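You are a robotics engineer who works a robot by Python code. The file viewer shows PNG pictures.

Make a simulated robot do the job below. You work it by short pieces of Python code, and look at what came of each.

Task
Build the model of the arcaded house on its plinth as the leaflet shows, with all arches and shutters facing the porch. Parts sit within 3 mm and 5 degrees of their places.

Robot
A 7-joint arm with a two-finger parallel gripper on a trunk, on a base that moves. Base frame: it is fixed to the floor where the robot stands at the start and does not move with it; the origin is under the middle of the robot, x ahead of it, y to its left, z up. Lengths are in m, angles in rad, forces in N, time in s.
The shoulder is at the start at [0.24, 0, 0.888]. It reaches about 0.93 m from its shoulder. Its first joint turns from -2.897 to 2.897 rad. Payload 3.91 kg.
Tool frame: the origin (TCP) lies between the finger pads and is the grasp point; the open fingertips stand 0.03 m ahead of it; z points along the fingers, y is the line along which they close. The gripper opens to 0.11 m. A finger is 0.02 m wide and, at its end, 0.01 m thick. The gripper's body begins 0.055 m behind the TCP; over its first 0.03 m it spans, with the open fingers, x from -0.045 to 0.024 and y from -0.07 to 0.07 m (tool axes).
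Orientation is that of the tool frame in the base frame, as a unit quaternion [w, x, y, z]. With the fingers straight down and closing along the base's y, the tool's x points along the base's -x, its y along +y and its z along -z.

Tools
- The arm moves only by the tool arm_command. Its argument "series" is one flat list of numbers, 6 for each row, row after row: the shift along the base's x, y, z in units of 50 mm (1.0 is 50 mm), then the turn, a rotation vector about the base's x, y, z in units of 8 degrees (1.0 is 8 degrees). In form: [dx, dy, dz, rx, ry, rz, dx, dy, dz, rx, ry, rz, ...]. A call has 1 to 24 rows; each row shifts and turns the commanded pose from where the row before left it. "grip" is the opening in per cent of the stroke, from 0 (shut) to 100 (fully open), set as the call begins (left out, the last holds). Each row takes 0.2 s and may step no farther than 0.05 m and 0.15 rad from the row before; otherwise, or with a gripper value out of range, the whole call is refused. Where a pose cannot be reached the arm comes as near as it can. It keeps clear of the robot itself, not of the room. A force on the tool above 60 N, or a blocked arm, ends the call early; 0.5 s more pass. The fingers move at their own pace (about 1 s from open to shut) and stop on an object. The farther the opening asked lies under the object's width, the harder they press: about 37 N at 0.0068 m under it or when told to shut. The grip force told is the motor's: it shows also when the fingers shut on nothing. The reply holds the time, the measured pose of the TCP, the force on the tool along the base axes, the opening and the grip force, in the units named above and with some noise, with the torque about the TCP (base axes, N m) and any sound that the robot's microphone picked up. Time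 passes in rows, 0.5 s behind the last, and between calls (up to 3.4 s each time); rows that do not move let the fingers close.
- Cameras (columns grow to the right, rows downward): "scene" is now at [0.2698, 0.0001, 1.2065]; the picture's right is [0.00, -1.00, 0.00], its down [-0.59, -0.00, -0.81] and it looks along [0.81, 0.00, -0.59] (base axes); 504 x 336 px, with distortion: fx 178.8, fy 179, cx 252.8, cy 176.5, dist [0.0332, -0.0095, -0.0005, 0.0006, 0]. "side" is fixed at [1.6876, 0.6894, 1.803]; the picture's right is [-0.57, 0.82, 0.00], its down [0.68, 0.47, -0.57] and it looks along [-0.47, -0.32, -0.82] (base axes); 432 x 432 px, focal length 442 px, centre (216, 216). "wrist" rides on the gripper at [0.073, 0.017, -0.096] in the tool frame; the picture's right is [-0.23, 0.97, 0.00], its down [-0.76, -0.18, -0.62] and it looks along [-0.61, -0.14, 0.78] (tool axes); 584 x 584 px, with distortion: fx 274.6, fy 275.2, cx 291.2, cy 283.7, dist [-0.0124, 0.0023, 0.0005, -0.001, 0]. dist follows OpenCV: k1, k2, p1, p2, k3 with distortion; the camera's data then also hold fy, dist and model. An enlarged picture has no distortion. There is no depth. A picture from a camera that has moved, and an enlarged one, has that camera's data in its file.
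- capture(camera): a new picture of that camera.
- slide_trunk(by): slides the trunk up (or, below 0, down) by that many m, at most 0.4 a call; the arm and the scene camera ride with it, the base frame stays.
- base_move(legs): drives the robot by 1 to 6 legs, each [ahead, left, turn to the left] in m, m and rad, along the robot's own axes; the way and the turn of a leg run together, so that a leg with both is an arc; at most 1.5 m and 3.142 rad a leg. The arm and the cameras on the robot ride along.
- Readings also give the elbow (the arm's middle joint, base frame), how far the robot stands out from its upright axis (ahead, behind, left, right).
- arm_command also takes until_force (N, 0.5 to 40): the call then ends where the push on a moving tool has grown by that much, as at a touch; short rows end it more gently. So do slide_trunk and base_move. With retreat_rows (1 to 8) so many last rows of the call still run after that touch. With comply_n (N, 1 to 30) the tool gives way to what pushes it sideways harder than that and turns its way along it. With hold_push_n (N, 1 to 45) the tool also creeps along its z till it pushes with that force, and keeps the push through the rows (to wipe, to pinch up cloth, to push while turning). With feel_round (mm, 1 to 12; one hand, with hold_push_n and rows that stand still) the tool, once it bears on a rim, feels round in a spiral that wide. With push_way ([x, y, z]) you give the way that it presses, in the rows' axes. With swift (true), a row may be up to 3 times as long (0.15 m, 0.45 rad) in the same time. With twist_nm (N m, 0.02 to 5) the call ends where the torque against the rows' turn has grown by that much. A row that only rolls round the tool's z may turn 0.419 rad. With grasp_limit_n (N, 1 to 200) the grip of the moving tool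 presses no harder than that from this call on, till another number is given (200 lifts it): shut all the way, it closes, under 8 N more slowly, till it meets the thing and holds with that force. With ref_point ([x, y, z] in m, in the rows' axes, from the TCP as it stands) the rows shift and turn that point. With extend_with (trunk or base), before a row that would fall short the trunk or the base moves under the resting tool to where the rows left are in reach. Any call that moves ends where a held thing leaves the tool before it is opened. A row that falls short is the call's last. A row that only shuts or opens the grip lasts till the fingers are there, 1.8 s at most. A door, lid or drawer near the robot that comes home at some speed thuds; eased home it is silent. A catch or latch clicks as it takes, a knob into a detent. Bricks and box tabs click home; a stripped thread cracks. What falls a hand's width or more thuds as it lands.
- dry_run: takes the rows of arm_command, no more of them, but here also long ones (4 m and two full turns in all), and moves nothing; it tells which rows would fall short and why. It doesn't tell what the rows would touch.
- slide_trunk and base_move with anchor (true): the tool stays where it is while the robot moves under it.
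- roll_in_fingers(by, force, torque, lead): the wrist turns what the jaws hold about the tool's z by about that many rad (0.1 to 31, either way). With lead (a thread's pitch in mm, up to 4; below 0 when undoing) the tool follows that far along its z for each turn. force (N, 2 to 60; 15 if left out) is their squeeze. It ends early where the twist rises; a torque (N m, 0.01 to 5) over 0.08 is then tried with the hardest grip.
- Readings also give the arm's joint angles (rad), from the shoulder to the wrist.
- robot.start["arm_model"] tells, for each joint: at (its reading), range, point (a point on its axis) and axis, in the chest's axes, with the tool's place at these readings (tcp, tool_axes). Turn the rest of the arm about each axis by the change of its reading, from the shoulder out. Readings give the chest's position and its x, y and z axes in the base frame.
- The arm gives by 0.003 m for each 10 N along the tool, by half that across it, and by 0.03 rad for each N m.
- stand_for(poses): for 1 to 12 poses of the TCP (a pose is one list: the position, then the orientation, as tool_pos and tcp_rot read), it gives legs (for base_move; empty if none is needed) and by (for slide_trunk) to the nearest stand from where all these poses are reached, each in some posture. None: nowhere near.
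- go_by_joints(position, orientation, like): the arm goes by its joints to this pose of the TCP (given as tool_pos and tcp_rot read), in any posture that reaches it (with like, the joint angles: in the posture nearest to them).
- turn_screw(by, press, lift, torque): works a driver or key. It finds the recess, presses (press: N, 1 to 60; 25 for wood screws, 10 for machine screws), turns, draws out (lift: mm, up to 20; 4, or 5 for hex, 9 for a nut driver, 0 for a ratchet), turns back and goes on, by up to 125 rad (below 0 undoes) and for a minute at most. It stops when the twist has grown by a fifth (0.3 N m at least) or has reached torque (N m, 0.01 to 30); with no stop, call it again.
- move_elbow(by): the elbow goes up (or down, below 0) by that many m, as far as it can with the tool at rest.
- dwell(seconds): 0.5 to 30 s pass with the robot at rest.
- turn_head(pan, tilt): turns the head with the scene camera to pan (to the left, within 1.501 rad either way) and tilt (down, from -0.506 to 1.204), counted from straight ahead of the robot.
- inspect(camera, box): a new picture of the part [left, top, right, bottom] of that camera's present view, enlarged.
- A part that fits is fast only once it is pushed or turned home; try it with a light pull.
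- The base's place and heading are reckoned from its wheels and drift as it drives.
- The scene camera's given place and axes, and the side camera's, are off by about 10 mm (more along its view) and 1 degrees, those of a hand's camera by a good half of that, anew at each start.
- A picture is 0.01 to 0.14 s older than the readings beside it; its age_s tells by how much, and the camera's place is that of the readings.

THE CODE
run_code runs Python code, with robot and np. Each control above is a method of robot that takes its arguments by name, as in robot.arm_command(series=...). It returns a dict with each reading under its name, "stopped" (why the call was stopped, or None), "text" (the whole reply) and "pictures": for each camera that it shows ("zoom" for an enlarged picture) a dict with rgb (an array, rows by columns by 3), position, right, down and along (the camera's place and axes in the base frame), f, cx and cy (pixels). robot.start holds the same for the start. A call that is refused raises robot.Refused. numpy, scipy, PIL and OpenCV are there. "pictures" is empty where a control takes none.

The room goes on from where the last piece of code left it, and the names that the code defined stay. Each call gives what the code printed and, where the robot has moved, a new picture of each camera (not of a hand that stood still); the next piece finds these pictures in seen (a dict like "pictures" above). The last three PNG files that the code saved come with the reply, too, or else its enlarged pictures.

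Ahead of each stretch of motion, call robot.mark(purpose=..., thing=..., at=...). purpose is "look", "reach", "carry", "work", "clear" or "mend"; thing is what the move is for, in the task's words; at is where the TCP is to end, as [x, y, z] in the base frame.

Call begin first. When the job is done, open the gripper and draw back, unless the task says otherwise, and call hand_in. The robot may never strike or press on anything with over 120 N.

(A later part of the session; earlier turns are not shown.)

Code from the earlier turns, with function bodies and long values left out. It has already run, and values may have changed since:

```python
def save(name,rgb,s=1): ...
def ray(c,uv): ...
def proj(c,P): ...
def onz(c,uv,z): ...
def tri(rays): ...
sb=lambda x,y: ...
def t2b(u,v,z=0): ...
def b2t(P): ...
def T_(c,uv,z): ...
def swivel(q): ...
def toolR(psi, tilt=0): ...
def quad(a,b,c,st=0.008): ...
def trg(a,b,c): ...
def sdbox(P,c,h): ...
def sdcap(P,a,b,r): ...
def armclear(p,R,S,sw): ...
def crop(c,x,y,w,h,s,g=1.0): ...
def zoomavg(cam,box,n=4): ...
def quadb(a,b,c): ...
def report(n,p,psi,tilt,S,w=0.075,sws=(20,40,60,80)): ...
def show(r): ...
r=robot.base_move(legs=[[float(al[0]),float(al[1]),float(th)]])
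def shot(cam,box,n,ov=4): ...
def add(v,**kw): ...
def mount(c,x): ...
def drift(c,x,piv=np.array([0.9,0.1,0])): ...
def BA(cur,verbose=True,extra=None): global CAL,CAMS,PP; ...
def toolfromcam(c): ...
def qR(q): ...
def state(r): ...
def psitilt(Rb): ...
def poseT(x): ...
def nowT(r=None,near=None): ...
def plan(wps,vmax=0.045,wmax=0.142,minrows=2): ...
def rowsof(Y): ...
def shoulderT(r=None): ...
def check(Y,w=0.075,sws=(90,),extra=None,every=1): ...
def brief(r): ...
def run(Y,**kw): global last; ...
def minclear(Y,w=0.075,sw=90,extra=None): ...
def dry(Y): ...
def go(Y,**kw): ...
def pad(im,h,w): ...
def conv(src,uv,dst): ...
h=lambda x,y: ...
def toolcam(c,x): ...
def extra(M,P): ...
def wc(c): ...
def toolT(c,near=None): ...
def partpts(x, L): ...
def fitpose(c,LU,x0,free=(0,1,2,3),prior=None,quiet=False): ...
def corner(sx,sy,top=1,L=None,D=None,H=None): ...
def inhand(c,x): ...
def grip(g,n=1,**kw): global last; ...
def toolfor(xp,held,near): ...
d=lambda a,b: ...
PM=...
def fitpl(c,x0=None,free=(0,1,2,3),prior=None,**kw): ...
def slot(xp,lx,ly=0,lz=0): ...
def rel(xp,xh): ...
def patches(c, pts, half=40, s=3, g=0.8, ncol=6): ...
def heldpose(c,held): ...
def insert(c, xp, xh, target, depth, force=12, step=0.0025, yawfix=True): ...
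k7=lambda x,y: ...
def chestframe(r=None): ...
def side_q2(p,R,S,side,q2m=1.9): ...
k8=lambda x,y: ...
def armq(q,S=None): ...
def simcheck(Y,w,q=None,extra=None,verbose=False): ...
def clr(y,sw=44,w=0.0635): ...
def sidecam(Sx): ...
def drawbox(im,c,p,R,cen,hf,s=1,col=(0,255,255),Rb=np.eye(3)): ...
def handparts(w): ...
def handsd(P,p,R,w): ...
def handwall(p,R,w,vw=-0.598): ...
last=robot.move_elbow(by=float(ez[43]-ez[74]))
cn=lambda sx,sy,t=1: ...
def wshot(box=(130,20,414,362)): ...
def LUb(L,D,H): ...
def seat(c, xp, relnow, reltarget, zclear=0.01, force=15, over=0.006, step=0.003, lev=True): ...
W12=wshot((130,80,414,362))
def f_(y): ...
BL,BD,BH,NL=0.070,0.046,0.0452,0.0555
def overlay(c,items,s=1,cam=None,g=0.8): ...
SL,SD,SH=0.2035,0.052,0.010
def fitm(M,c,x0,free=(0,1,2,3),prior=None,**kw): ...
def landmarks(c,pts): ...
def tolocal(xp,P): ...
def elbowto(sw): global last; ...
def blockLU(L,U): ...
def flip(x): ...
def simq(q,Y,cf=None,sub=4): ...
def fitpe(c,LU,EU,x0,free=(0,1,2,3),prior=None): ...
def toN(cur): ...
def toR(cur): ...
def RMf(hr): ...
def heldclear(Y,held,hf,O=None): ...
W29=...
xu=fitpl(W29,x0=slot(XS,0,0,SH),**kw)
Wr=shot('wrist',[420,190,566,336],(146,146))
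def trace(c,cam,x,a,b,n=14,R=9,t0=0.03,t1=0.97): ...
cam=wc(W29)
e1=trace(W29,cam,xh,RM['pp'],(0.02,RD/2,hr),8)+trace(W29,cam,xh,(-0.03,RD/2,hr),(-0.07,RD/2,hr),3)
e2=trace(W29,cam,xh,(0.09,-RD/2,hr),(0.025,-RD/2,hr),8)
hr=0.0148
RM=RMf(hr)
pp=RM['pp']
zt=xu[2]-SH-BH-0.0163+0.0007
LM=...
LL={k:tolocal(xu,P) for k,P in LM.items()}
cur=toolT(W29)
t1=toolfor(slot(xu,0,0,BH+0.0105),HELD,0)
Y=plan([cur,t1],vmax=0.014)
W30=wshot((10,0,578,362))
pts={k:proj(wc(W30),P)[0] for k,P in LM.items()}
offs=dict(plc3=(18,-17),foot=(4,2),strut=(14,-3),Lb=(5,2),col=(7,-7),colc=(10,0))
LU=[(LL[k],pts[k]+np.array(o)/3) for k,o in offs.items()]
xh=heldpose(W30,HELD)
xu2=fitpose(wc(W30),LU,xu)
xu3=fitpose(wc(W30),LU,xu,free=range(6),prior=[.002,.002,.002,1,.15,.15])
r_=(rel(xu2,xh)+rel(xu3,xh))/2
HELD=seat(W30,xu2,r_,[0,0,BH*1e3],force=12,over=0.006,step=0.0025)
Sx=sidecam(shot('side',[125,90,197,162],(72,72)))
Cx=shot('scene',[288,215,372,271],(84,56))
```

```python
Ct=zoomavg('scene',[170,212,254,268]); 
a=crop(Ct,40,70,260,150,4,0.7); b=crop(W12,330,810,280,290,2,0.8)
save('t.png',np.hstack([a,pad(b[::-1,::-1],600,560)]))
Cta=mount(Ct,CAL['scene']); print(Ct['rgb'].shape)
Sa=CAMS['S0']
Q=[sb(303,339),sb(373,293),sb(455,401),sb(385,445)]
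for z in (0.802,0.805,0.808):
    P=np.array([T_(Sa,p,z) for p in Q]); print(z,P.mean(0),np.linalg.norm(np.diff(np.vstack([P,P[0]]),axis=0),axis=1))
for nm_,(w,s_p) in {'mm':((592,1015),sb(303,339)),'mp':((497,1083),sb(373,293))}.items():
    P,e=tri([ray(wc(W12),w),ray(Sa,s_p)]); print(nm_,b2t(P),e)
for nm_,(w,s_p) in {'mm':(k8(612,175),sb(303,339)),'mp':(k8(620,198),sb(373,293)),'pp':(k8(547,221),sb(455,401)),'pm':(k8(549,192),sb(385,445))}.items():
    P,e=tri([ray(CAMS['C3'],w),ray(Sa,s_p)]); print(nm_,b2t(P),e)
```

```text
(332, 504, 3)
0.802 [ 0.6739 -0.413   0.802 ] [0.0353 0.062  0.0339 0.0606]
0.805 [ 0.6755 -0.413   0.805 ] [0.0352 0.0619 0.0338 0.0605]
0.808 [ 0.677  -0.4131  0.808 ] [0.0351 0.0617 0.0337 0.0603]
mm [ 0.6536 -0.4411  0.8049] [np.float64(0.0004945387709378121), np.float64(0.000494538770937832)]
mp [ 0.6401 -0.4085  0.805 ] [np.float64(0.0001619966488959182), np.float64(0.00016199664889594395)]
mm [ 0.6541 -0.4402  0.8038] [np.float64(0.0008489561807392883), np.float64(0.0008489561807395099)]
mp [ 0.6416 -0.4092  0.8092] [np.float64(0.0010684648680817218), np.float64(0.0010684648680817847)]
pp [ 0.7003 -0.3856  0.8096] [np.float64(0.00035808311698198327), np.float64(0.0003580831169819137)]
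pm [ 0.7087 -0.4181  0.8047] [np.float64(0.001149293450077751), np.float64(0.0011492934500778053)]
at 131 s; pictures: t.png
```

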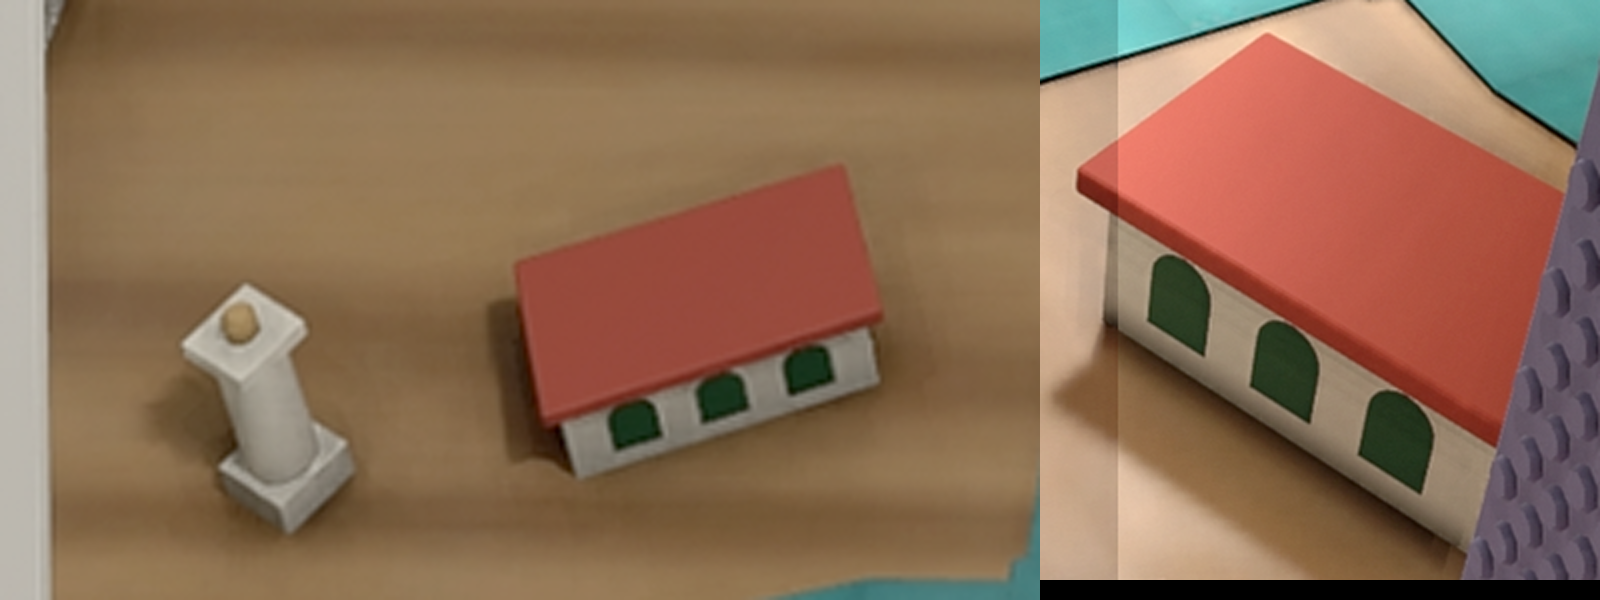

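```python
TL,TD,TH=0.0615,0.0345,0.026
xT=np.array([0.6757,-0.413,0.7795,22.0])
robot.mark(purpose='clear',thing='long roof',at=poseT(nowT()+[0,0,0.03,0,0,0])[0].tolist())
grip(62)
cur=nowT(); hT=np.r_[xT[:2],0.7795+0.041+0.045,22,0,0]
robot.mark(purpose='reach',thing='turret',at=t2b(xT[0],xT[1],0.8205).tolist())
elbowto(64)
cur=nowT()
Y=plan([cur,cur+[0.002,-0.001,0.03,0,0,0],(0.3,-0.375,0.962,2,0),(0.58,-0.42,0.915,17,0),hT],vmax=0.048)
qq,o=simcheck(np.vstack([Y,hT-[0,0,0.045,0,0,0]]),0.068); print(np.round(Y[:4,:3],3),o[-2:])
```

```text
stopped: None | t 132.5 T [ 0.1745 -0.338   0.9267 -4.8013 -0.2736 -0.2374] F [0.3, -0.3, -0.8] tq [0.01, 0.0, -0.02] w 0.0687 0.2 
 q [ 1.412  1.545 -1.609  1.634 -1.597  1.529 -1.255] sw 90 shoulder [0.4748 0.1156 1.1578]
  > mean force: [0.19, 0.02, 0.63]
  > joints allow a turn about the tool's z of: [4.189, -1.745]
stopped: None | t 133.8 T [ 0.1743 -0.3381  0.9267 -4.8013 -0.2736 -0.2374] F [0.5, 0.3, 0.0] tq [-0.01, 0.01, -0.03] w 0.0687 0.0 
 q [ 1.353  1.852 -1.915  1.635 -1.293  1.218 -1.293] sw 65 shoulder [0.4754 0.1143 1.1588]
rows 14 min hand 70 wall 115 arm 51 sw 65..71 end 71 limit 0.27 q end [ 0.33  1.62 -1.98  1.47 -1.47  1.17 -0.83]
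[[ 0.174 -0.338  0.927]
 [ 0.178 -0.34   0.957]
 [ 0.221 -0.354  0.961]
 [ 0.265 -0.366  0.962]] [[ 70.2794 121.3056  72.077   70.5278   0.477 ]
 [ 69.559  121.3056  51.3054  70.5511   0.5432]]
at 134 s; pictures: scene, wrist, side
```

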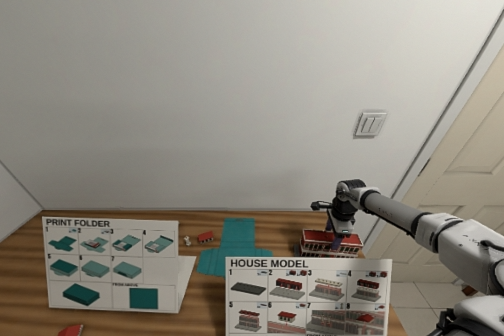

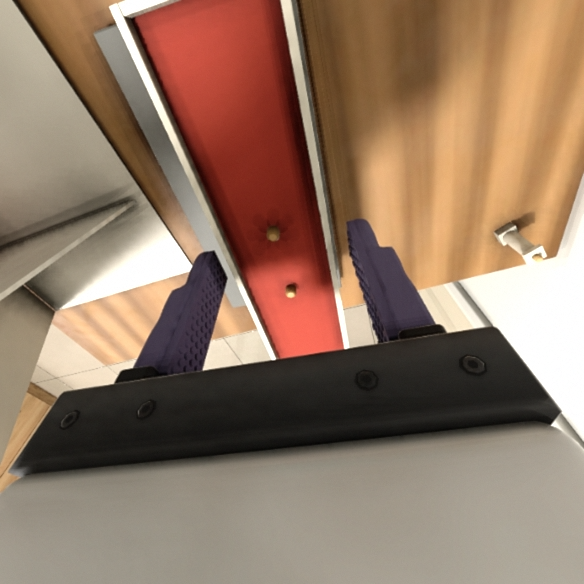

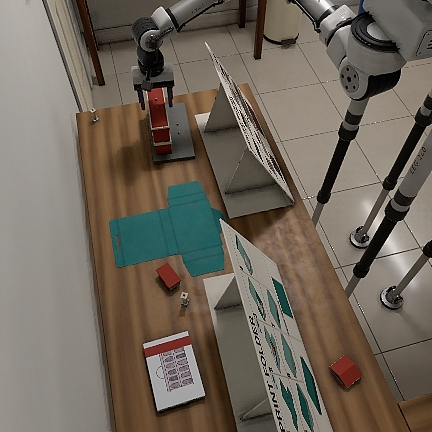

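```python
Y=plan([cur,cur+[0.001,0,0.04,0,0,0],(0.3,-0.365,0.968,2,0),(0.58,-0.42,0.915,17,0),hT+[0,0,0.004,0,0,0]],vmax=0.046)
qq,o=simcheck(Y,0.068); print(np.round(Y[:4,:3],3))
go(Y)
W31=wshot((130,20,414,362)); save('w.png',W31['rgb'])
```

```text
rows 14 min hand 71 wall 115 arm 72 sw 65..71 end 71 limit 0.26 q end [ 0.36  1.68 -1.91  1.51 -1.43  1.24 -0.83]
[[ 0.174 -0.338  0.927]
 [ 0.175 -0.338  0.957]
 [ 0.207 -0.345  0.968]
 [ 0.249 -0.354  0.968]]
stopped: None | t 136.9 T [ 0.6763 -0.4141  0.8665 21.8707  0.227  -0.1186] F [-0.2, 0.3, -0.1] tq [-0.02, -0.03, 0.01] w 0.0687 0.0 
 q [ 0.356  1.676 -1.915  1.51  -1.44   1.236 -0.827] sw 71 shoulder [0.4755 0.1142 1.1591]
  > joints allow a turn about the tool's z of: [4.014, -2.094]
at 137 s; pictures: scene, wrist, side, w.png
```

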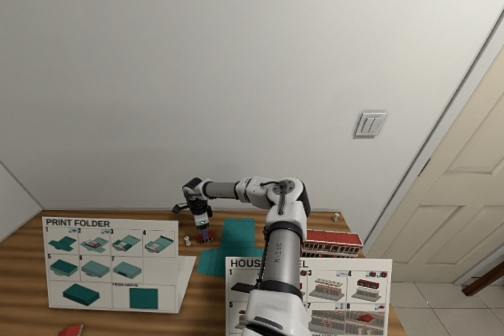

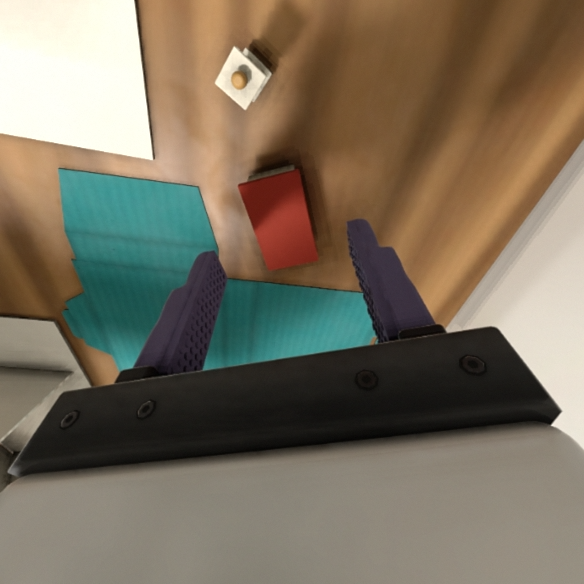

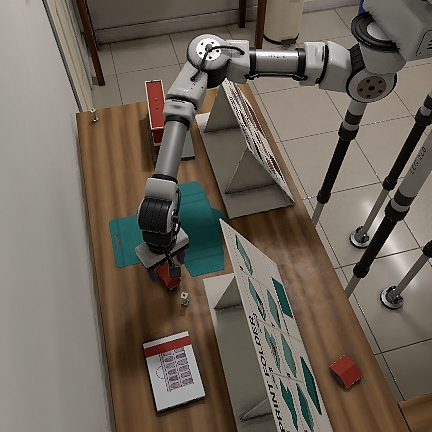

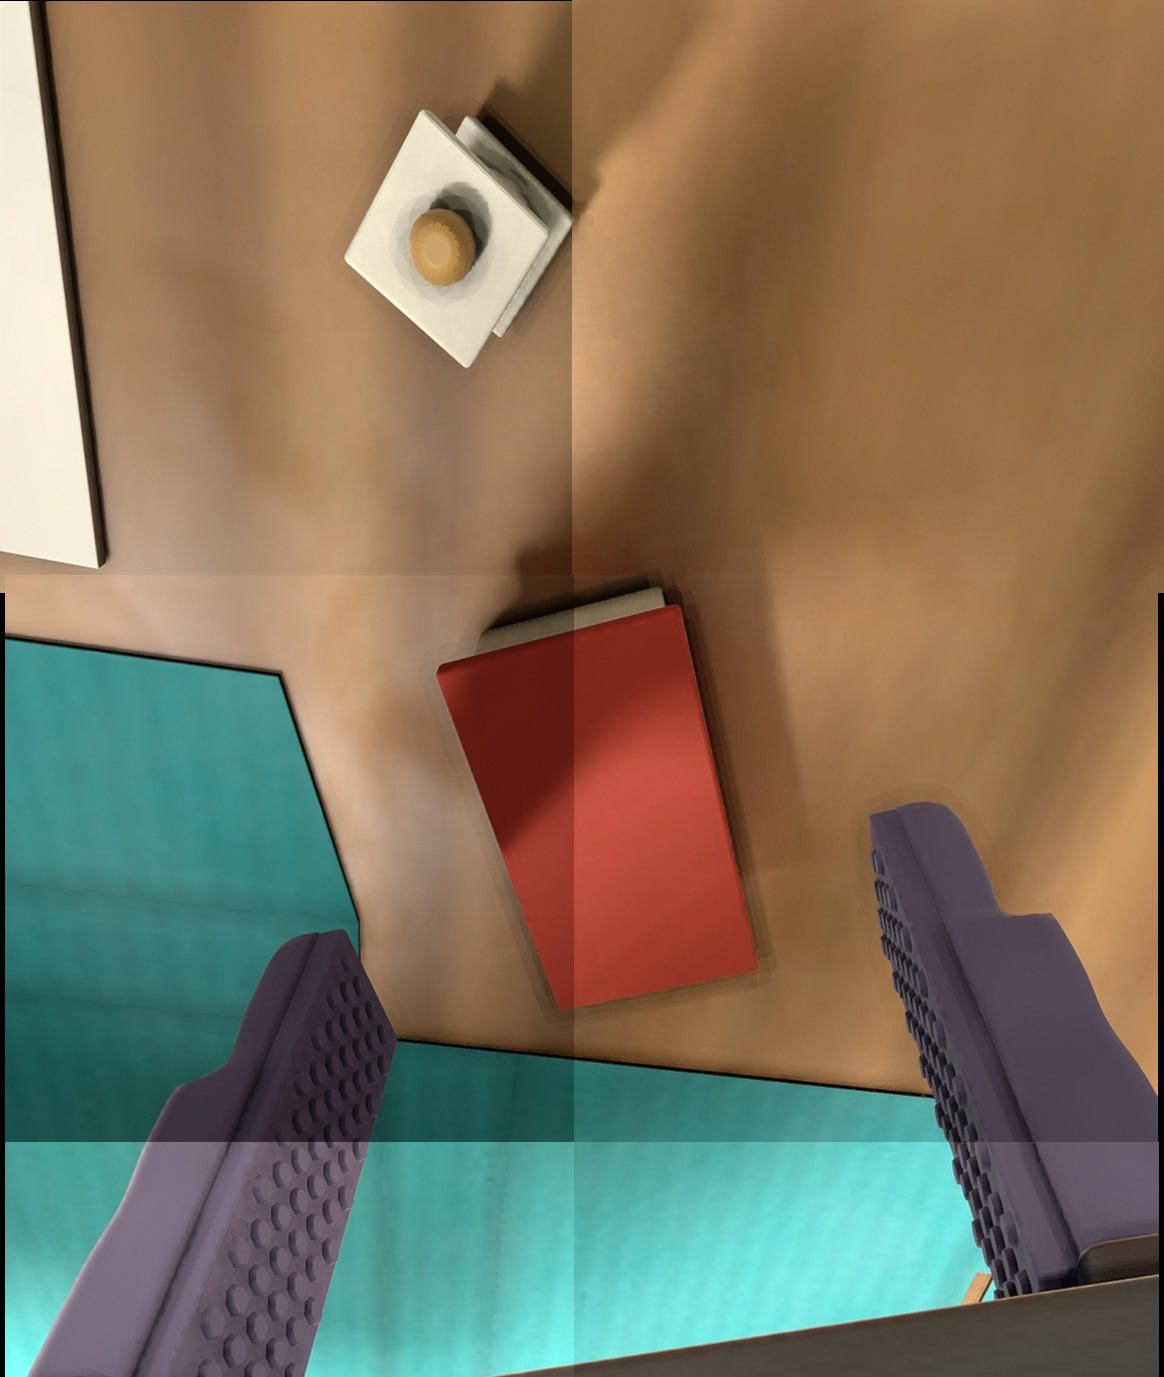

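```python
import inspect
print(RM); print(PM)
print(W31.keys() if hasattr(W31,'keys') else type(W31))
print(nowT())
```

```text
{'r1': (-0.01795, 0, 0.0129), 'r2': (0.01795, 0, 0.0129), 'pp': (0.10175, 0.026, 0.0148), 'mp': (-0.10175, 0.026, 0.0148), 'mm': (-0.10175, -0.026, 0.0148), 'pm': (0.10175, -0.026, 0.0148)}
{'p1': (-0.0817, 0, 0.0029), 'p2': (-0.04566, 0, 0.0029), 'p3': (-0.01795, 0, 0.0029), 'p4': (0.01795, 0, 0.0029), 'p5': (0.04566, 0, 0.0029), 'p6': (0.0817, 0, 0.0029), 'q1': (-0.019, 0.05405, 0.0029), 'q2': (0.019, 0.05405, 0.0029), 'plc': (-0.119, -0.0348, -0.0008), 'plc2': (0.119, -0.0348, -0.0008), 'plc3': (0.119, 0.0891, -0.0008), 'plc4': (-0.119, 0.0891, -0.0008), 'A': (-0.0637, 0, 0.047999999999999994), 'E': (0, 0, 0.047999999999999994), 'D': (0.0637, 0, 0.047999999999999994), 'Dpp': (0.09870000000000001, 0.023, 0.0452), 'Dmp': (0.028700000000000003, 0.023, 0.0452), 'Epp': (0.02775, 0.023, 0.0452), 'Amp': (-0.09870000000000001, 0.023, 0.0452)}
dict_keys(['position', 'right', 'down', 'along', 'f', 'cx', 'cy', 'age_s', 'rgb', 'spread'])
[ 0.6763 -0.4141  0.8665 21.8707  0.227  -0.1186]
at 137 s; pictures: none, as the robot has not moved
```

```python
TL,TD,TH=0.0615,0.0345,0.026
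TM={'pp':(TL/2,TD/2,TH),'pm':(TL/2,-TD/2,TH),'mp':(-TL/2,TD/2,TH),'mm':(-TL/2,-TD/2,TH)}
save('w31.png',W31['rgb'])
print(W31['rgb'].shape)
try:
    x=fitm(TM,W31,[0.6757,-0.413,0.7795,22],free=(0,1,3),pp=(437,674),pm=(682,610),mp=(561,1011),mm=(758,968))
    print(x)
    x=fitm(TM,W31,[0.6757,-0.413,0.7795,22],pp=(437,674),pm=(682,610),mp=(561,1011),mm=(758,968))
    print(x)
except Exception as e: print(e)
```

```text
(1377, 1164, 3)
fit [ 0.6758 -0.4129  0.7795 22.1936  0.      0.    ] res [ 3.4 -3.  -4.5  0.7  2.9 -0.7 -1.3  3. ]
[ 0.6758 -0.4129  0.7795 22.1936  0.      0.    ]
fit [ 0.676  -0.4129  0.7801 22.1872  0.      0.    ] res [ 2.8 -3.3 -4.2  0.1  2.8  0.2 -0.8  3.7]
[ 0.676  -0.4129  0.7801 22.1872  0.      0.    ]
at 137 s; pictures: w31.png
```

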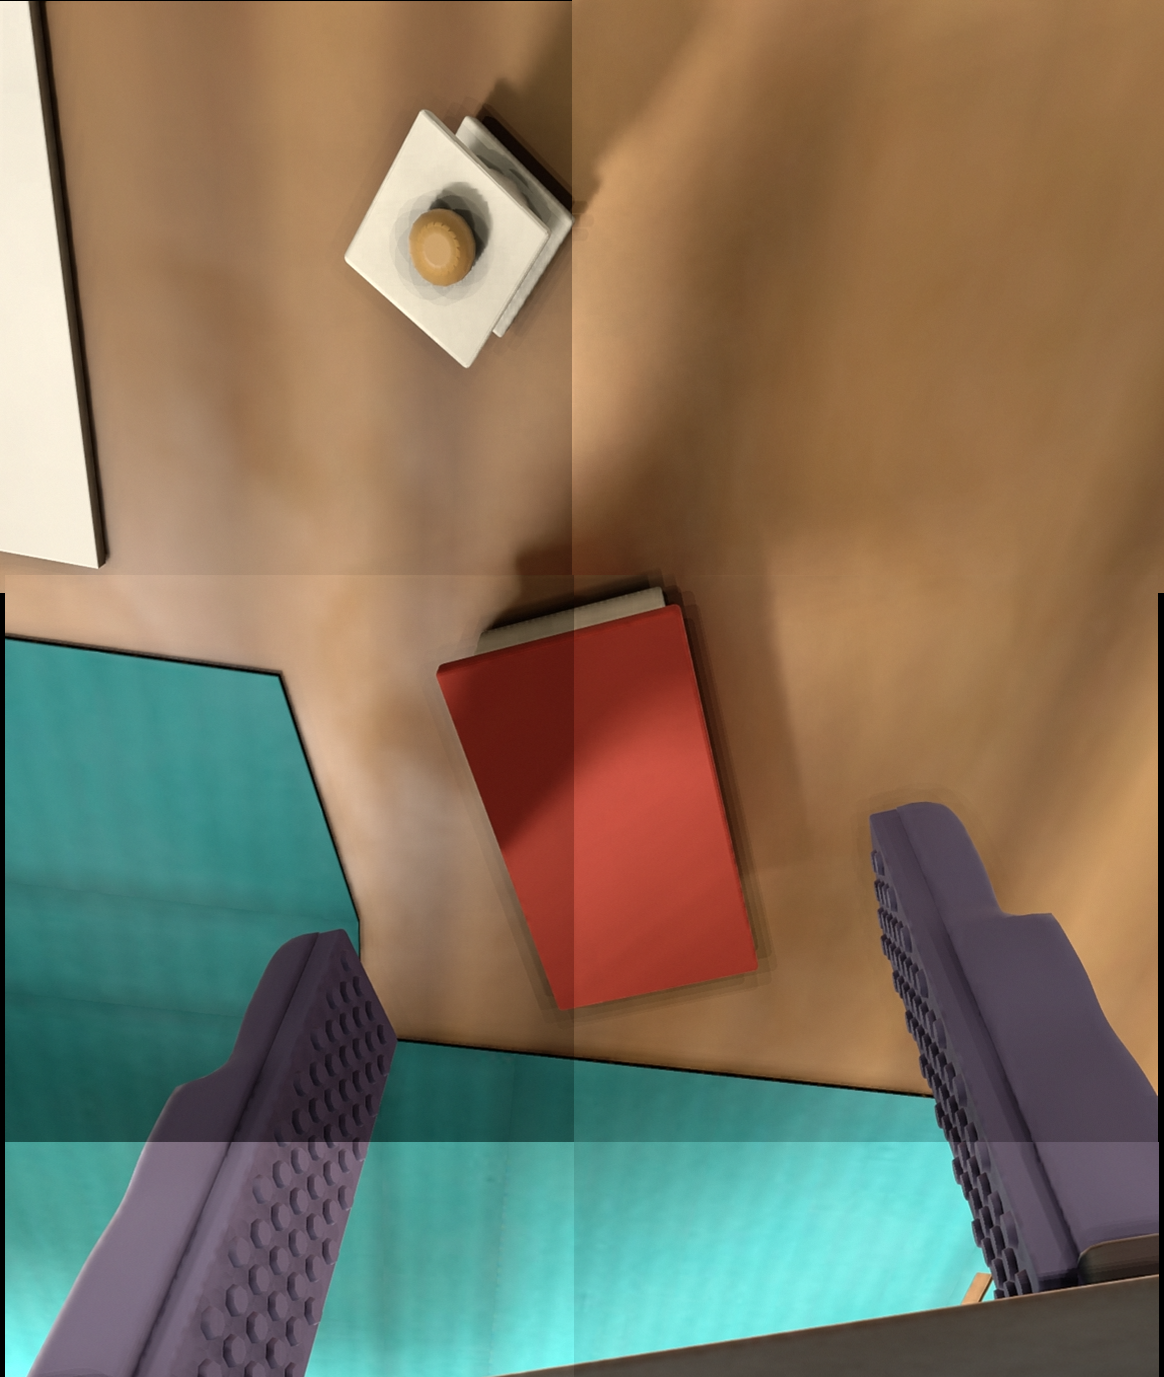

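```python
xT=np.array([0.6758,-0.4129,0.7795,22.2,0,0])
import dis
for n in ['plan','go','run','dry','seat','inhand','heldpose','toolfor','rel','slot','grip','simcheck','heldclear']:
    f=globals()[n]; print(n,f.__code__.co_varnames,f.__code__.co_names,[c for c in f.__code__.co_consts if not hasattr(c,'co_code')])
a=toolT(W31,22); print(a, nowT())
Y=plan([nowT()[:5],[0.6758,-0.4129,0.8205,22.2,0]],vmax=0.03)
print(Y)
```

```text
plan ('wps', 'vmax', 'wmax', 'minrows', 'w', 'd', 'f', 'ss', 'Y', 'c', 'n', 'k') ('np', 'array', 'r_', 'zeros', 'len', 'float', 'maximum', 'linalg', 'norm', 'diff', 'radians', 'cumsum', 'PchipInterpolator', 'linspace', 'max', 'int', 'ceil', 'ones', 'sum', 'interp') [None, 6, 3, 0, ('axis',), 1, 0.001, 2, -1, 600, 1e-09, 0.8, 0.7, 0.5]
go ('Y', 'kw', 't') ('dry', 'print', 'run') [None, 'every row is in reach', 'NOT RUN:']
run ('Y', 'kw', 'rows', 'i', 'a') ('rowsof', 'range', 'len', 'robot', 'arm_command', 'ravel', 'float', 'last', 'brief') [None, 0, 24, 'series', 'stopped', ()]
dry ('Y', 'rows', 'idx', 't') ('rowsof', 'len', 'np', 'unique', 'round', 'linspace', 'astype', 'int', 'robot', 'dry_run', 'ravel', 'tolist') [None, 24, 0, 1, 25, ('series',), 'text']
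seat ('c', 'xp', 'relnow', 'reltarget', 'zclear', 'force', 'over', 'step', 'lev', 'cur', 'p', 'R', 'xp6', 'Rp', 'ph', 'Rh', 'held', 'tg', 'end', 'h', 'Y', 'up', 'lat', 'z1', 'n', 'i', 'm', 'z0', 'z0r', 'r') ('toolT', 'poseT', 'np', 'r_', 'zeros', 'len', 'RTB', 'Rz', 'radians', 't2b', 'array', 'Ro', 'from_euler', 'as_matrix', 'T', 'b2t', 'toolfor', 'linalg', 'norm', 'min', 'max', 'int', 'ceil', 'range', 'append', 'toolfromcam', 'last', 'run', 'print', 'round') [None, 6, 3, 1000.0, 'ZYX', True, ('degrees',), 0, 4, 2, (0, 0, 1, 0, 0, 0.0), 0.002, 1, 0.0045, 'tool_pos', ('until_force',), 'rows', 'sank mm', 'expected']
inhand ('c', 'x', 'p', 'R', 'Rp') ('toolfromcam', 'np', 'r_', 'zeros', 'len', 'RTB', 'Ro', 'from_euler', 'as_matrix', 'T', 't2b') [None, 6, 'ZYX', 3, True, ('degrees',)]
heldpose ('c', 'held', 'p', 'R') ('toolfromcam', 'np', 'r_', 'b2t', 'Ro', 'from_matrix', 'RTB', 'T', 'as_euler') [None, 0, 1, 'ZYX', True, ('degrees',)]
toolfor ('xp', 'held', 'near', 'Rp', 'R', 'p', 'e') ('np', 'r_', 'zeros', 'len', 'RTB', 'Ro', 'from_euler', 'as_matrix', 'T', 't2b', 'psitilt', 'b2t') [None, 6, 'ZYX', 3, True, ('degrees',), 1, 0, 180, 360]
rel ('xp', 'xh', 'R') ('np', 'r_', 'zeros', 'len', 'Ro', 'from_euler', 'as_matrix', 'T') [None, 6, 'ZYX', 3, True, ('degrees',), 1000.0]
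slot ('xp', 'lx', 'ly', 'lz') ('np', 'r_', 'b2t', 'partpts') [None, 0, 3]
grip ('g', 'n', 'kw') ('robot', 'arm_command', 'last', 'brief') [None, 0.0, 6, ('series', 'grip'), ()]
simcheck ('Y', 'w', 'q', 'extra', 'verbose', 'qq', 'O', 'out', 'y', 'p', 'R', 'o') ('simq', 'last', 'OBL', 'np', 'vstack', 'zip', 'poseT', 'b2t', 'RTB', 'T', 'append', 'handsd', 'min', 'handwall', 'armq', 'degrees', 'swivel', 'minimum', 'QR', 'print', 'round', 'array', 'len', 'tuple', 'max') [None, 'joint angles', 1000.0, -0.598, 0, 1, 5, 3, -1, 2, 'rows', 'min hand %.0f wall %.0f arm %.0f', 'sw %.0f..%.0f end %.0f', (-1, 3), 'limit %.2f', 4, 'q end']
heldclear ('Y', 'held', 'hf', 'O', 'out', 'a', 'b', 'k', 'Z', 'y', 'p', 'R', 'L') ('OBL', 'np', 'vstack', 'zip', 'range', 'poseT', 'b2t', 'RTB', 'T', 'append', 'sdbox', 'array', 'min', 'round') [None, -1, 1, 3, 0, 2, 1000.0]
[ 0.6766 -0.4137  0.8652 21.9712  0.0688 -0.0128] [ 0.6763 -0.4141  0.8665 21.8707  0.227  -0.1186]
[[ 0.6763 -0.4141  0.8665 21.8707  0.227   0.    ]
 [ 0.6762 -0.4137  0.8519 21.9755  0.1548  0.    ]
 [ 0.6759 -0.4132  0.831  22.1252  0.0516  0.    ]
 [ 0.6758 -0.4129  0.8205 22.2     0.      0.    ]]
at 137 s; pictures: none, as the robot has not moved
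```

```python
cur=(np.array(toolT(W31,22))+np.array(nowT()))/2; cur[4:]=0
Y=plan([cur[:5],[0.6758,-0.4129,0.8205,22.2,0]],vmax=0.03)
robot.mark(purpose='reach',thing='turret',at=[float(a) for a in t2b(np.array([0.6758,-0.4129,0.8205]))])
go(Y)
grip(0)
W32=wshot(); save('w32.png',W32['rgb']); print(toolT(W32,22))
```

```text
Traceback (most recent call last):
  File "code102", line 3, in <module>
    robot.mark(purpose='reach',thing='turret',at=[float(a) for a in t2b(np.array([0.6758,-0.4129,0.8205]))])
                                                                    ~~~^^^^^^^^^^^^^^^^^^^^^^^^^^^^^^^^^^^
TypeError: t2b() missing 1 required positional argument: 'v'
at 137 s; pictures: none, as the robot has not moved
```

```python
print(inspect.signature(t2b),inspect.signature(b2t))
def AT(x): return [float(a) for a in poseT(list(x[:3])+[0,0])[0]]
print(AT([0.6758,-0.4129,0.8205]), last['tool_pos'] if 'tool_pos' in last else last.keys())
robot.mark(purpose='reach',thing='turret',at=AT([0.6758,-0.4129,0.8205]))
go(Y)
grip(0)
W32=wshot(); save('w32.png',W32['rgb']); print(toolT(W32,22))
```

```text
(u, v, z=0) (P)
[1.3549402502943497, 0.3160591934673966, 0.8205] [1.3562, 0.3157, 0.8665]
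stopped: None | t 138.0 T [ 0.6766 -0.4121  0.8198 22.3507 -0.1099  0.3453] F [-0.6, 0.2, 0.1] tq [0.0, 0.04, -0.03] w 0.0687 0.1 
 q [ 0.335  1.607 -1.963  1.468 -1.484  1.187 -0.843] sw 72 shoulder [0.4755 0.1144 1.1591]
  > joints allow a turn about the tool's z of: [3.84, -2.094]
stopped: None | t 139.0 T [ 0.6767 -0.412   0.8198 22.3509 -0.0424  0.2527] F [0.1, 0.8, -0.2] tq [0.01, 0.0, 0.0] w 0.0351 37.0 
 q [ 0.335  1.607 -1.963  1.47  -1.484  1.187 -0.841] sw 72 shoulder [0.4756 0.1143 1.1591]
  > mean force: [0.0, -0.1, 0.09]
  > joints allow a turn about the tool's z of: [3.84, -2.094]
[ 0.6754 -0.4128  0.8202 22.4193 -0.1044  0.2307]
at 139 s; pictures: scene, wrist, side, w32.png
```

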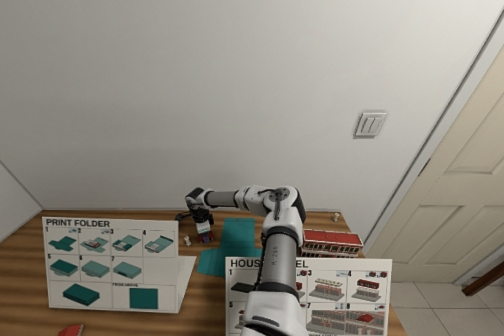

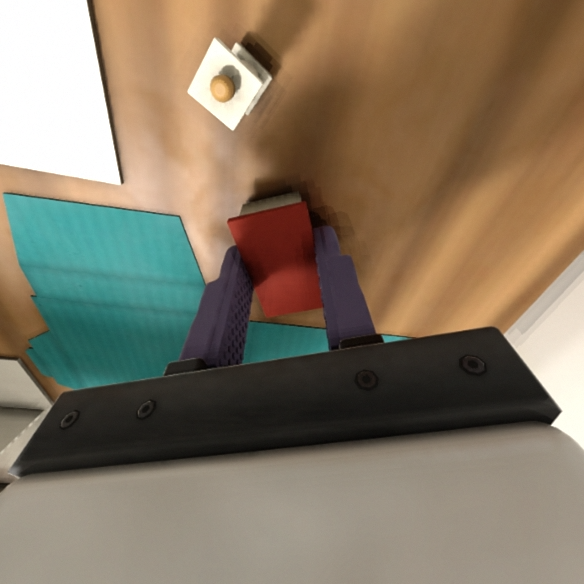

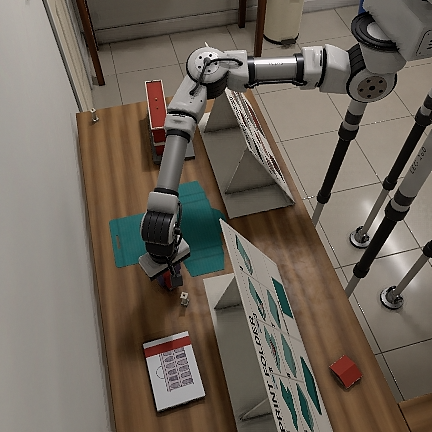

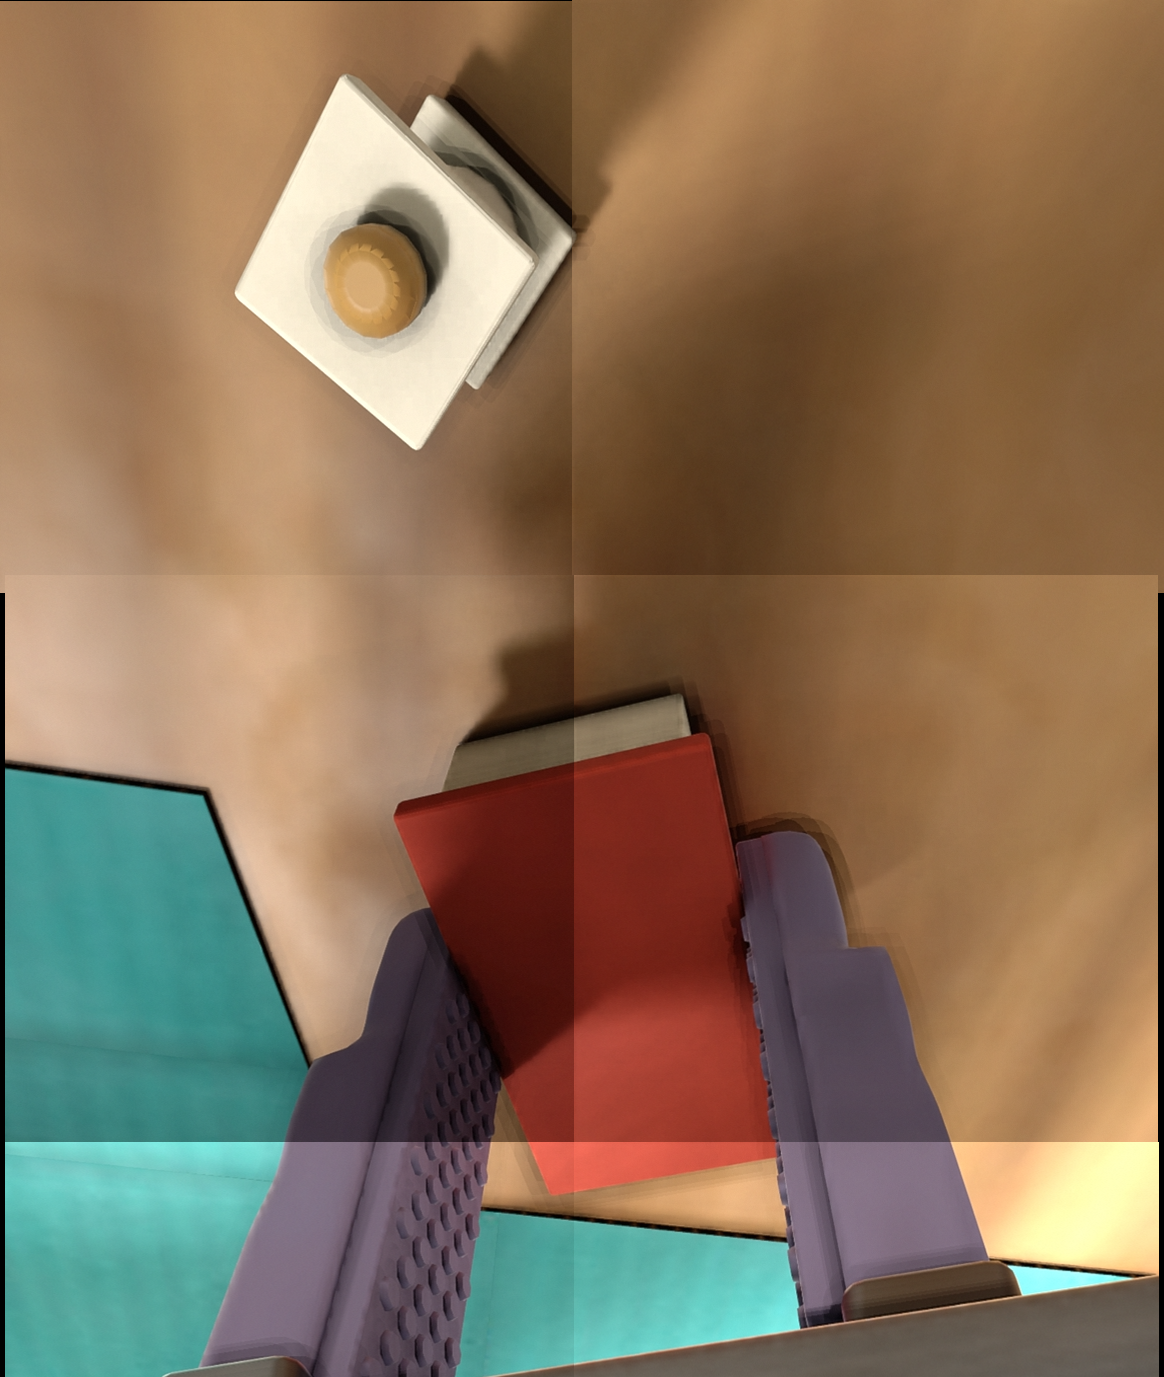

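```python
pts=[(394,815),(711,742),(551,1196),(457,745),(685,695),(775,1157),(343,74),(535,260),(417,450),(235,294),(365,285),(575,238),(432,95),(476,389)]
r=patches(W32,pts); print(type(r))
if isinstance(r,np.ndarray): save('p.png',r)
```

```text
Traceback (most recent call last):
  File "code104", line 2, in <module>
    r=patches(W32,pts); print(type(r))
  File "code32", line 9, in patches
    for k,uv in pts.items():
                ^^^^^^^^^
AttributeError: 'list' object has no attribute 'items'
at 139 s; pictures: none, as the robot has not moved
```

```python
r=patches(W32,{str(i):p for i,p in enumerate(pts)}); print(type(r))
if isinstance(r,np.ndarray): save('p.png',r)
```

```text
<class 'numpy.ndarray'>
at 139 s; pictures: p.png
```

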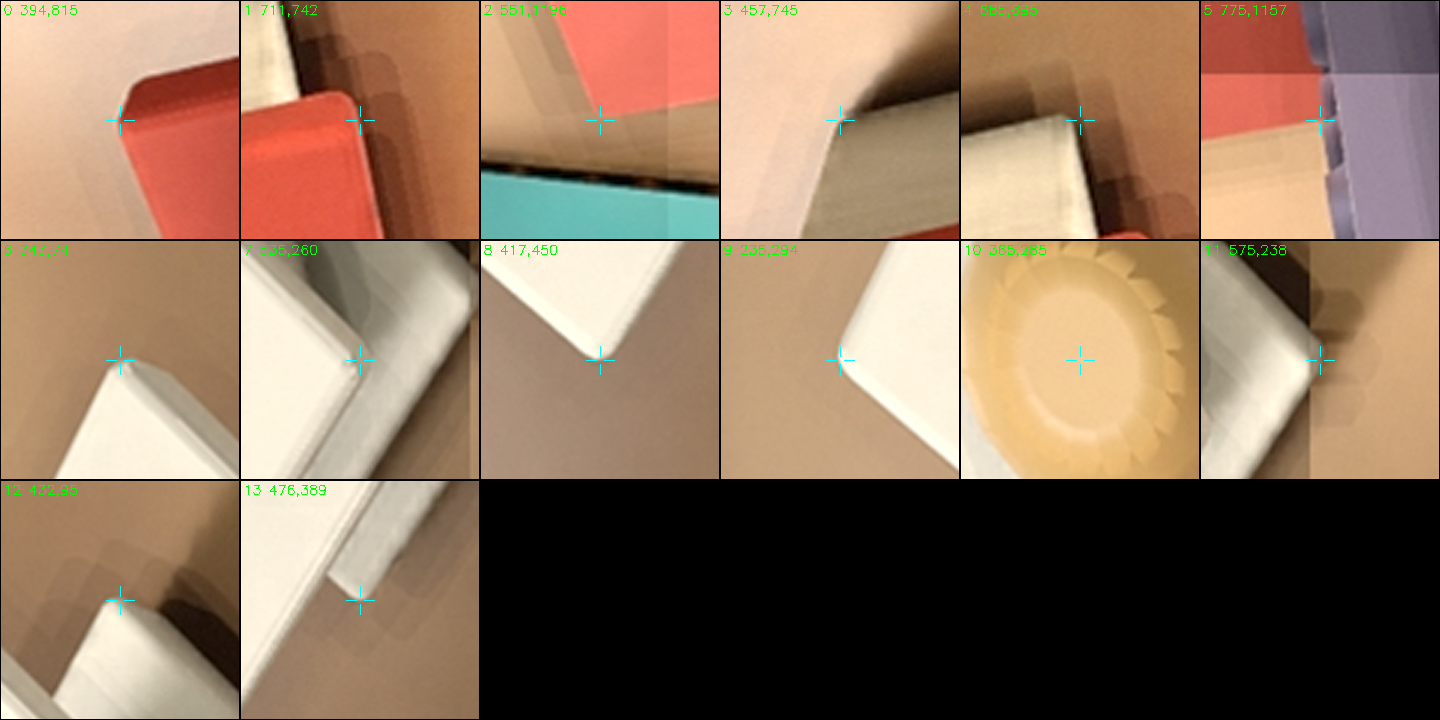

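```python
from scipy.optimize import least_squares
TL,TD=0.0615,0.035
TM={'pp':(TL/2,TD/2,TH),'pm':(TL/2,-TD/2,TH),'mp':(-TL/2,TD/2,TH),'mm':(-TL/2,-TD/2,TH),'bpp':(0.0275,0.014,0),'bpm':(0.0275,-0.014,0)}
x=fitm(TM,W32,xT,free=(0,1,3),pp=(393,816),pm=(712,743),mp=(550,1197))
x2=fitm(TM,W32,xT,free=(0,1,2,3),pp=(393,816),pm=(712,743),mp=(550,1197),bpp=(456,744),bpm=(682,692))
for k,uv in dict(pp=(393,816),pm=(712,743),mp=(550,1197)).items(): print(k,tolocal(x,onz(wc(W32),uv,0.8055))*1000 if False else T_(wc(W32),uv,0.8055))
for uv in [(456,744),(682,692)]: print(T_(wc(W32),uv,0.7795))
# column
obs=[(wc(W31),[(424,109),(548,235),(468,368),(344,259)]),(wc(W32),[(343,73),(534,262),(416,452),(233,294)])]
for c,L in obs: print([T_(c,uv,0.8245).round(4) for uv in L])
def res(p):
    u,v,yaw,a,H=p; out=[]
    for c,L in obs:
        P=partpts(np.array([u,v,0.7795,yaw,0,0]),np.array([(a/2,a/2,H),(a/2,-a/2,H),(-a/2,-a/2,H),(-a/2,a/2,H)]))
        out.append((proj(c,P)-np.array(L)).ravel())
    return np.concatenate(out)
best=min((least_squares(res,[0.7467,-0.388,y,0.02,0.045],x_scale=[.001,.001,1,.001,.001]) for y in range(-180,180,45)),key=lambda s:s.cost)
print(best.x,best.fun.round(1))
print([T_(wc(W32),uv,0.7795+0.003).round(4) for uv in [(429,93),(575,238),(476,391)]])
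print(T_(wc(W32),(365,285),0.7795+best.x[4]+0.007),T_(wc(W31),(436,249),0.7795+best.x[4]+0.007))
```

```text
fit [ 0.6745 -0.4133  0.7795 21.7648  0.      0.    ] res [ 2.9 -2.4 -3.5  2.3  1.  -1.3]
fit [ 0.6753 -0.4133  0.7813 21.8346  0.      0.    ] res [-0.7 -1.4 -2.3  1.9  0.6  4.   7.8 -3.8 -4.6 -0.4]
pp [ 0.6962 -0.3854  0.8055]
pm [ 0.7098 -0.4185  0.8055]
mp [ 0.6392 -0.4084  0.8055]
[ 0.6941 -0.3889  0.7795]
[ 0.7054 -0.4168  0.7795]
[array([ 0.7577, -0.3847,  0.8245]), array([ 0.75  , -0.3971,  0.8245]), array([ 0.7375, -0.3898,  0.8245]), array([ 0.7451, -0.377 ,  0.8245])]
[array([ 0.7566, -0.3851,  0.8245]), array([ 0.749 , -0.3977,  0.8245]), array([ 0.7362, -0.39  ,  0.8245]), array([ 0.744 , -0.3774,  0.8245])]
[   0.7466   -0.3871 -211.2135   -0.0151    0.0428] [ 0.9 10.9  3.2  9.8  0.4 10.3  1.7  9.7 -1.2 -6.9 -1.  -6.5 -1.  -7.9 -0.7 -6.6]
[array([ 0.7575, -0.3839,  0.7825]), array([ 0.749 , -0.3984,  0.7825]), array([ 0.7346, -0.3895,  0.7825])]
[ 0.7463 -0.3873  0.8293] [ 0.7475 -0.3868  0.8293]
at 139 s; pictures: none, as the robot has not moved
```

```python
xC2=np.array([0.7467,-0.3873,0.7795,-31.4,0,0])
xTg=np.array([0.6746,-0.4133,0.7795,21.8,0,0])
HELD=inhand(W32,xTg)
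xR=np.array([0.1745,-0.3375,0.896,-5.0,0,0])
tg=toolfor(slot(xR,0,0,0.010+0.023),HELD,-5); print(tg)
cur=np.array(nowT(near=22)); cur[4:]=0
wps=[cur[:5],[cur[0],cur[1],0.862,22.3,0],[0.60,-0.41,0.94,18,0],[0.36,-0.372,0.978,3,0],[tg[0],tg[1],tg[2],tg[3],0]]
Y=plan(wps)
qq,o=simcheck(Y,0.036,verbose=True)
print(Y.round(3)); print(dry(Y))
```

```text
[ 0.1754 -0.3375  0.9697 -4.3807 -0.1044  0.2307]
[ 0.677 -0.412  0.82  22.351  0.   ] [ 68.5 122.3  47.7  71.6   0.6] [ 0.34  1.61 -1.96  1.47 -1.48  1.19 -0.84]
[ 0.677 -0.412  0.851 22.322  0.   ] [ 67.1 122.3  62.9  71.5   0.5] [ 0.35  1.66 -1.93  1.5  -1.46  1.22 -0.83]
[ 0.664 -0.412  0.893 21.567  0.   ] [ 73.8 122.6  83.1  71.2   0.4] [ 0.4   1.72 -1.88  1.55 -1.41  1.27 -0.83]
[ 0.631 -0.411  0.923 19.764  0.   ] [ 82.7 123.4 100.4  70.8   0.4] [ 0.49  1.77 -1.85  1.61 -1.37  1.29 -0.84]
[ 0.591 -0.41   0.943 17.477  0.   ] [ 96.8 124.9 114.2  70.3   0.4] [ 0.59  1.81 -1.82  1.66 -1.35  1.31 -0.85]
[ 0.548 -0.405  0.955 14.732  0.   ] [108.7 129.6 126.6  69.8   0.3] [ 0.69  1.84 -1.81  1.71 -1.33  1.31 -0.87]
[ 0.505 -0.399  0.964 11.822  0.   ] [132.8 136.7 139.   69.3   0.3] [ 0.8   1.86 -1.79  1.75 -1.32  1.31 -0.88]
[ 0.461 -0.391  0.971  8.921  0.   ] [151.7 145.2 141.1  68.9   0.3] [ 0.9   1.88 -1.78  1.78 -1.31  1.31 -0.9 ]
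[ 0.417 -0.383  0.976  6.159  0.   ] [144.1 154.2 140.6  68.9   0.3] [ 1.    1.89 -1.77  1.8  -1.3   1.31 -0.93]
[ 0.373 -0.374  0.978  3.674  0.   ] [136.6 163.2 139.1  69.1   0.3] [ 1.1   1.89 -1.76  1.81 -1.3   1.32 -0.98]
[ 0.329 -0.367  0.978  1.552  0.   ] [129.6 171.7 136.3  69.5   0.3] [ 1.18  1.88 -1.76  1.8  -1.3   1.32 -1.04]
[ 0.285 -0.359  0.977 -0.387  0.   ] [121.8 180.2 130.7  69.7   0.3] [ 1.25  1.87 -1.76  1.77 -1.3   1.33 -1.1 ]
[ 0.241 -0.35   0.976 -2.142  0.   ] [112.7 187.8 124.7  69.9   0.3] [ 1.32  1.87 -1.77  1.73 -1.3   1.33 -1.17]
[ 0.197 -0.342  0.972 -3.69   0.   ] [103.6 195.8 117.5  70.1   0.3] [ 1.37  1.85 -1.78  1.67 -1.31  1.34 -1.25]
[ 0.175 -0.337  0.97  -4.381  0.   ] [ 98.9 199.9 113.4  70.2   0.3] [ 1.39  1.84 -1.79  1.64 -1.31  1.34 -1.29]
rows 14 min hand 67 wall 122 arm 48 sw 69..72 end 70 limit 0.28 q end [ 1.39  1.84 -1.79  1.64 -1.31  1.34 -1.29]
[[ 0.677 -0.412  0.82  22.351  0.     0.   ]
 [ 0.677 -0.412  0.851 22.322  0.     0.   ]
 [ 0.664 -0.412  0.893 21.567  0.     0.   ]
 [ 0.631 -0.411  0.923 19.764  0.     0.   ]
 [ 0.591 -0.41   0.943 17.477  0.     0.   ]
 [ 0.548 -0.405  0.955 14.732  0.     0.   ]
 [ 0.505 -0.399  0.964 11.822  0.     0.   ]
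 [ 0.461 -0.391  0.971  8.921  0.     0.   ]
 [ 0.417 -0.383  0.976  6.159  0.     0.   ]
 [ 0.373 -0.374  0.978  3.674  0.     0.   ]
 [ 0.329 -0.367  0.978  1.552  0.     0.   ]
 [ 0.285 -0.359  0.977 -0.387  0.     0.   ]
 [ 0.241 -0.35   0.976 -2.142  0.     0.   ]
 [ 0.197 -0.342  0.972 -3.69   0.     0.   ]
 [ 0.175 -0.337  0.97  -4.381  0.     0.   ]]
every row is in reach
at 139 s; pictures: scene, wrist, side
```

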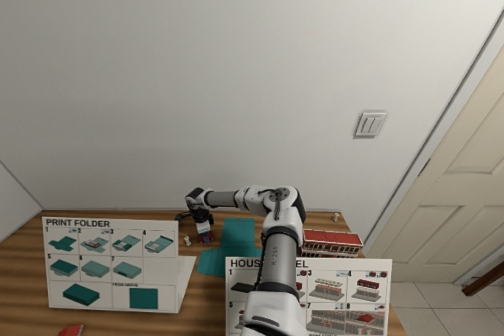

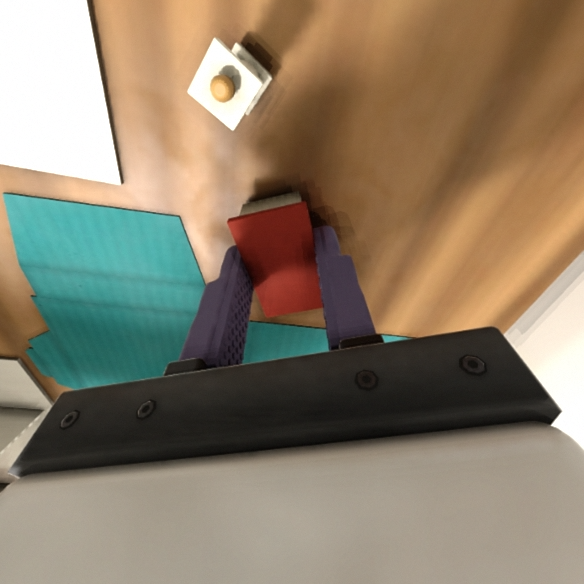

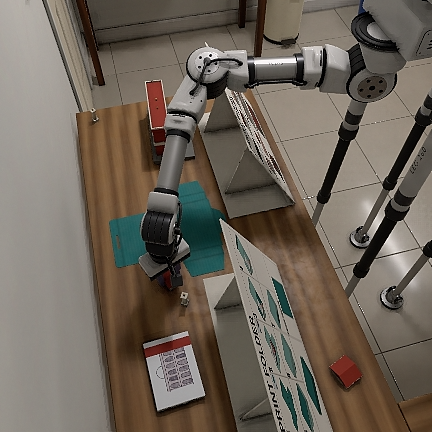

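```python
robot.mark(purpose='carry',thing='turret',at=AT([tg[0],tg[1],0.947]))
go(Y)
W33=wshot(); save('w33.png',W33['rgb']); print(toolT(W33,-5))
```

```text
stopped: None | t 142.3 T [ 0.1748 -0.3377  0.9716 -4.185   0.1056  0.0444] F [-0.2, 0.0, -0.3] tq [0.0, 0.0, 0.0] w 0.0351 37.0 
 q [ 1.386  1.848 -1.792  1.635 -1.302  1.342 -1.3  ] sw 70 shoulder [0.4756 0.1143 1.1591]
  > joints allow a turn about the tool's z of: [2.443, -1.745]
[ 0.174  -0.3378  0.9708 -4.1093  0.0857  0.0225]
at 142 s; pictures: scene, wrist, side, w33.png
```

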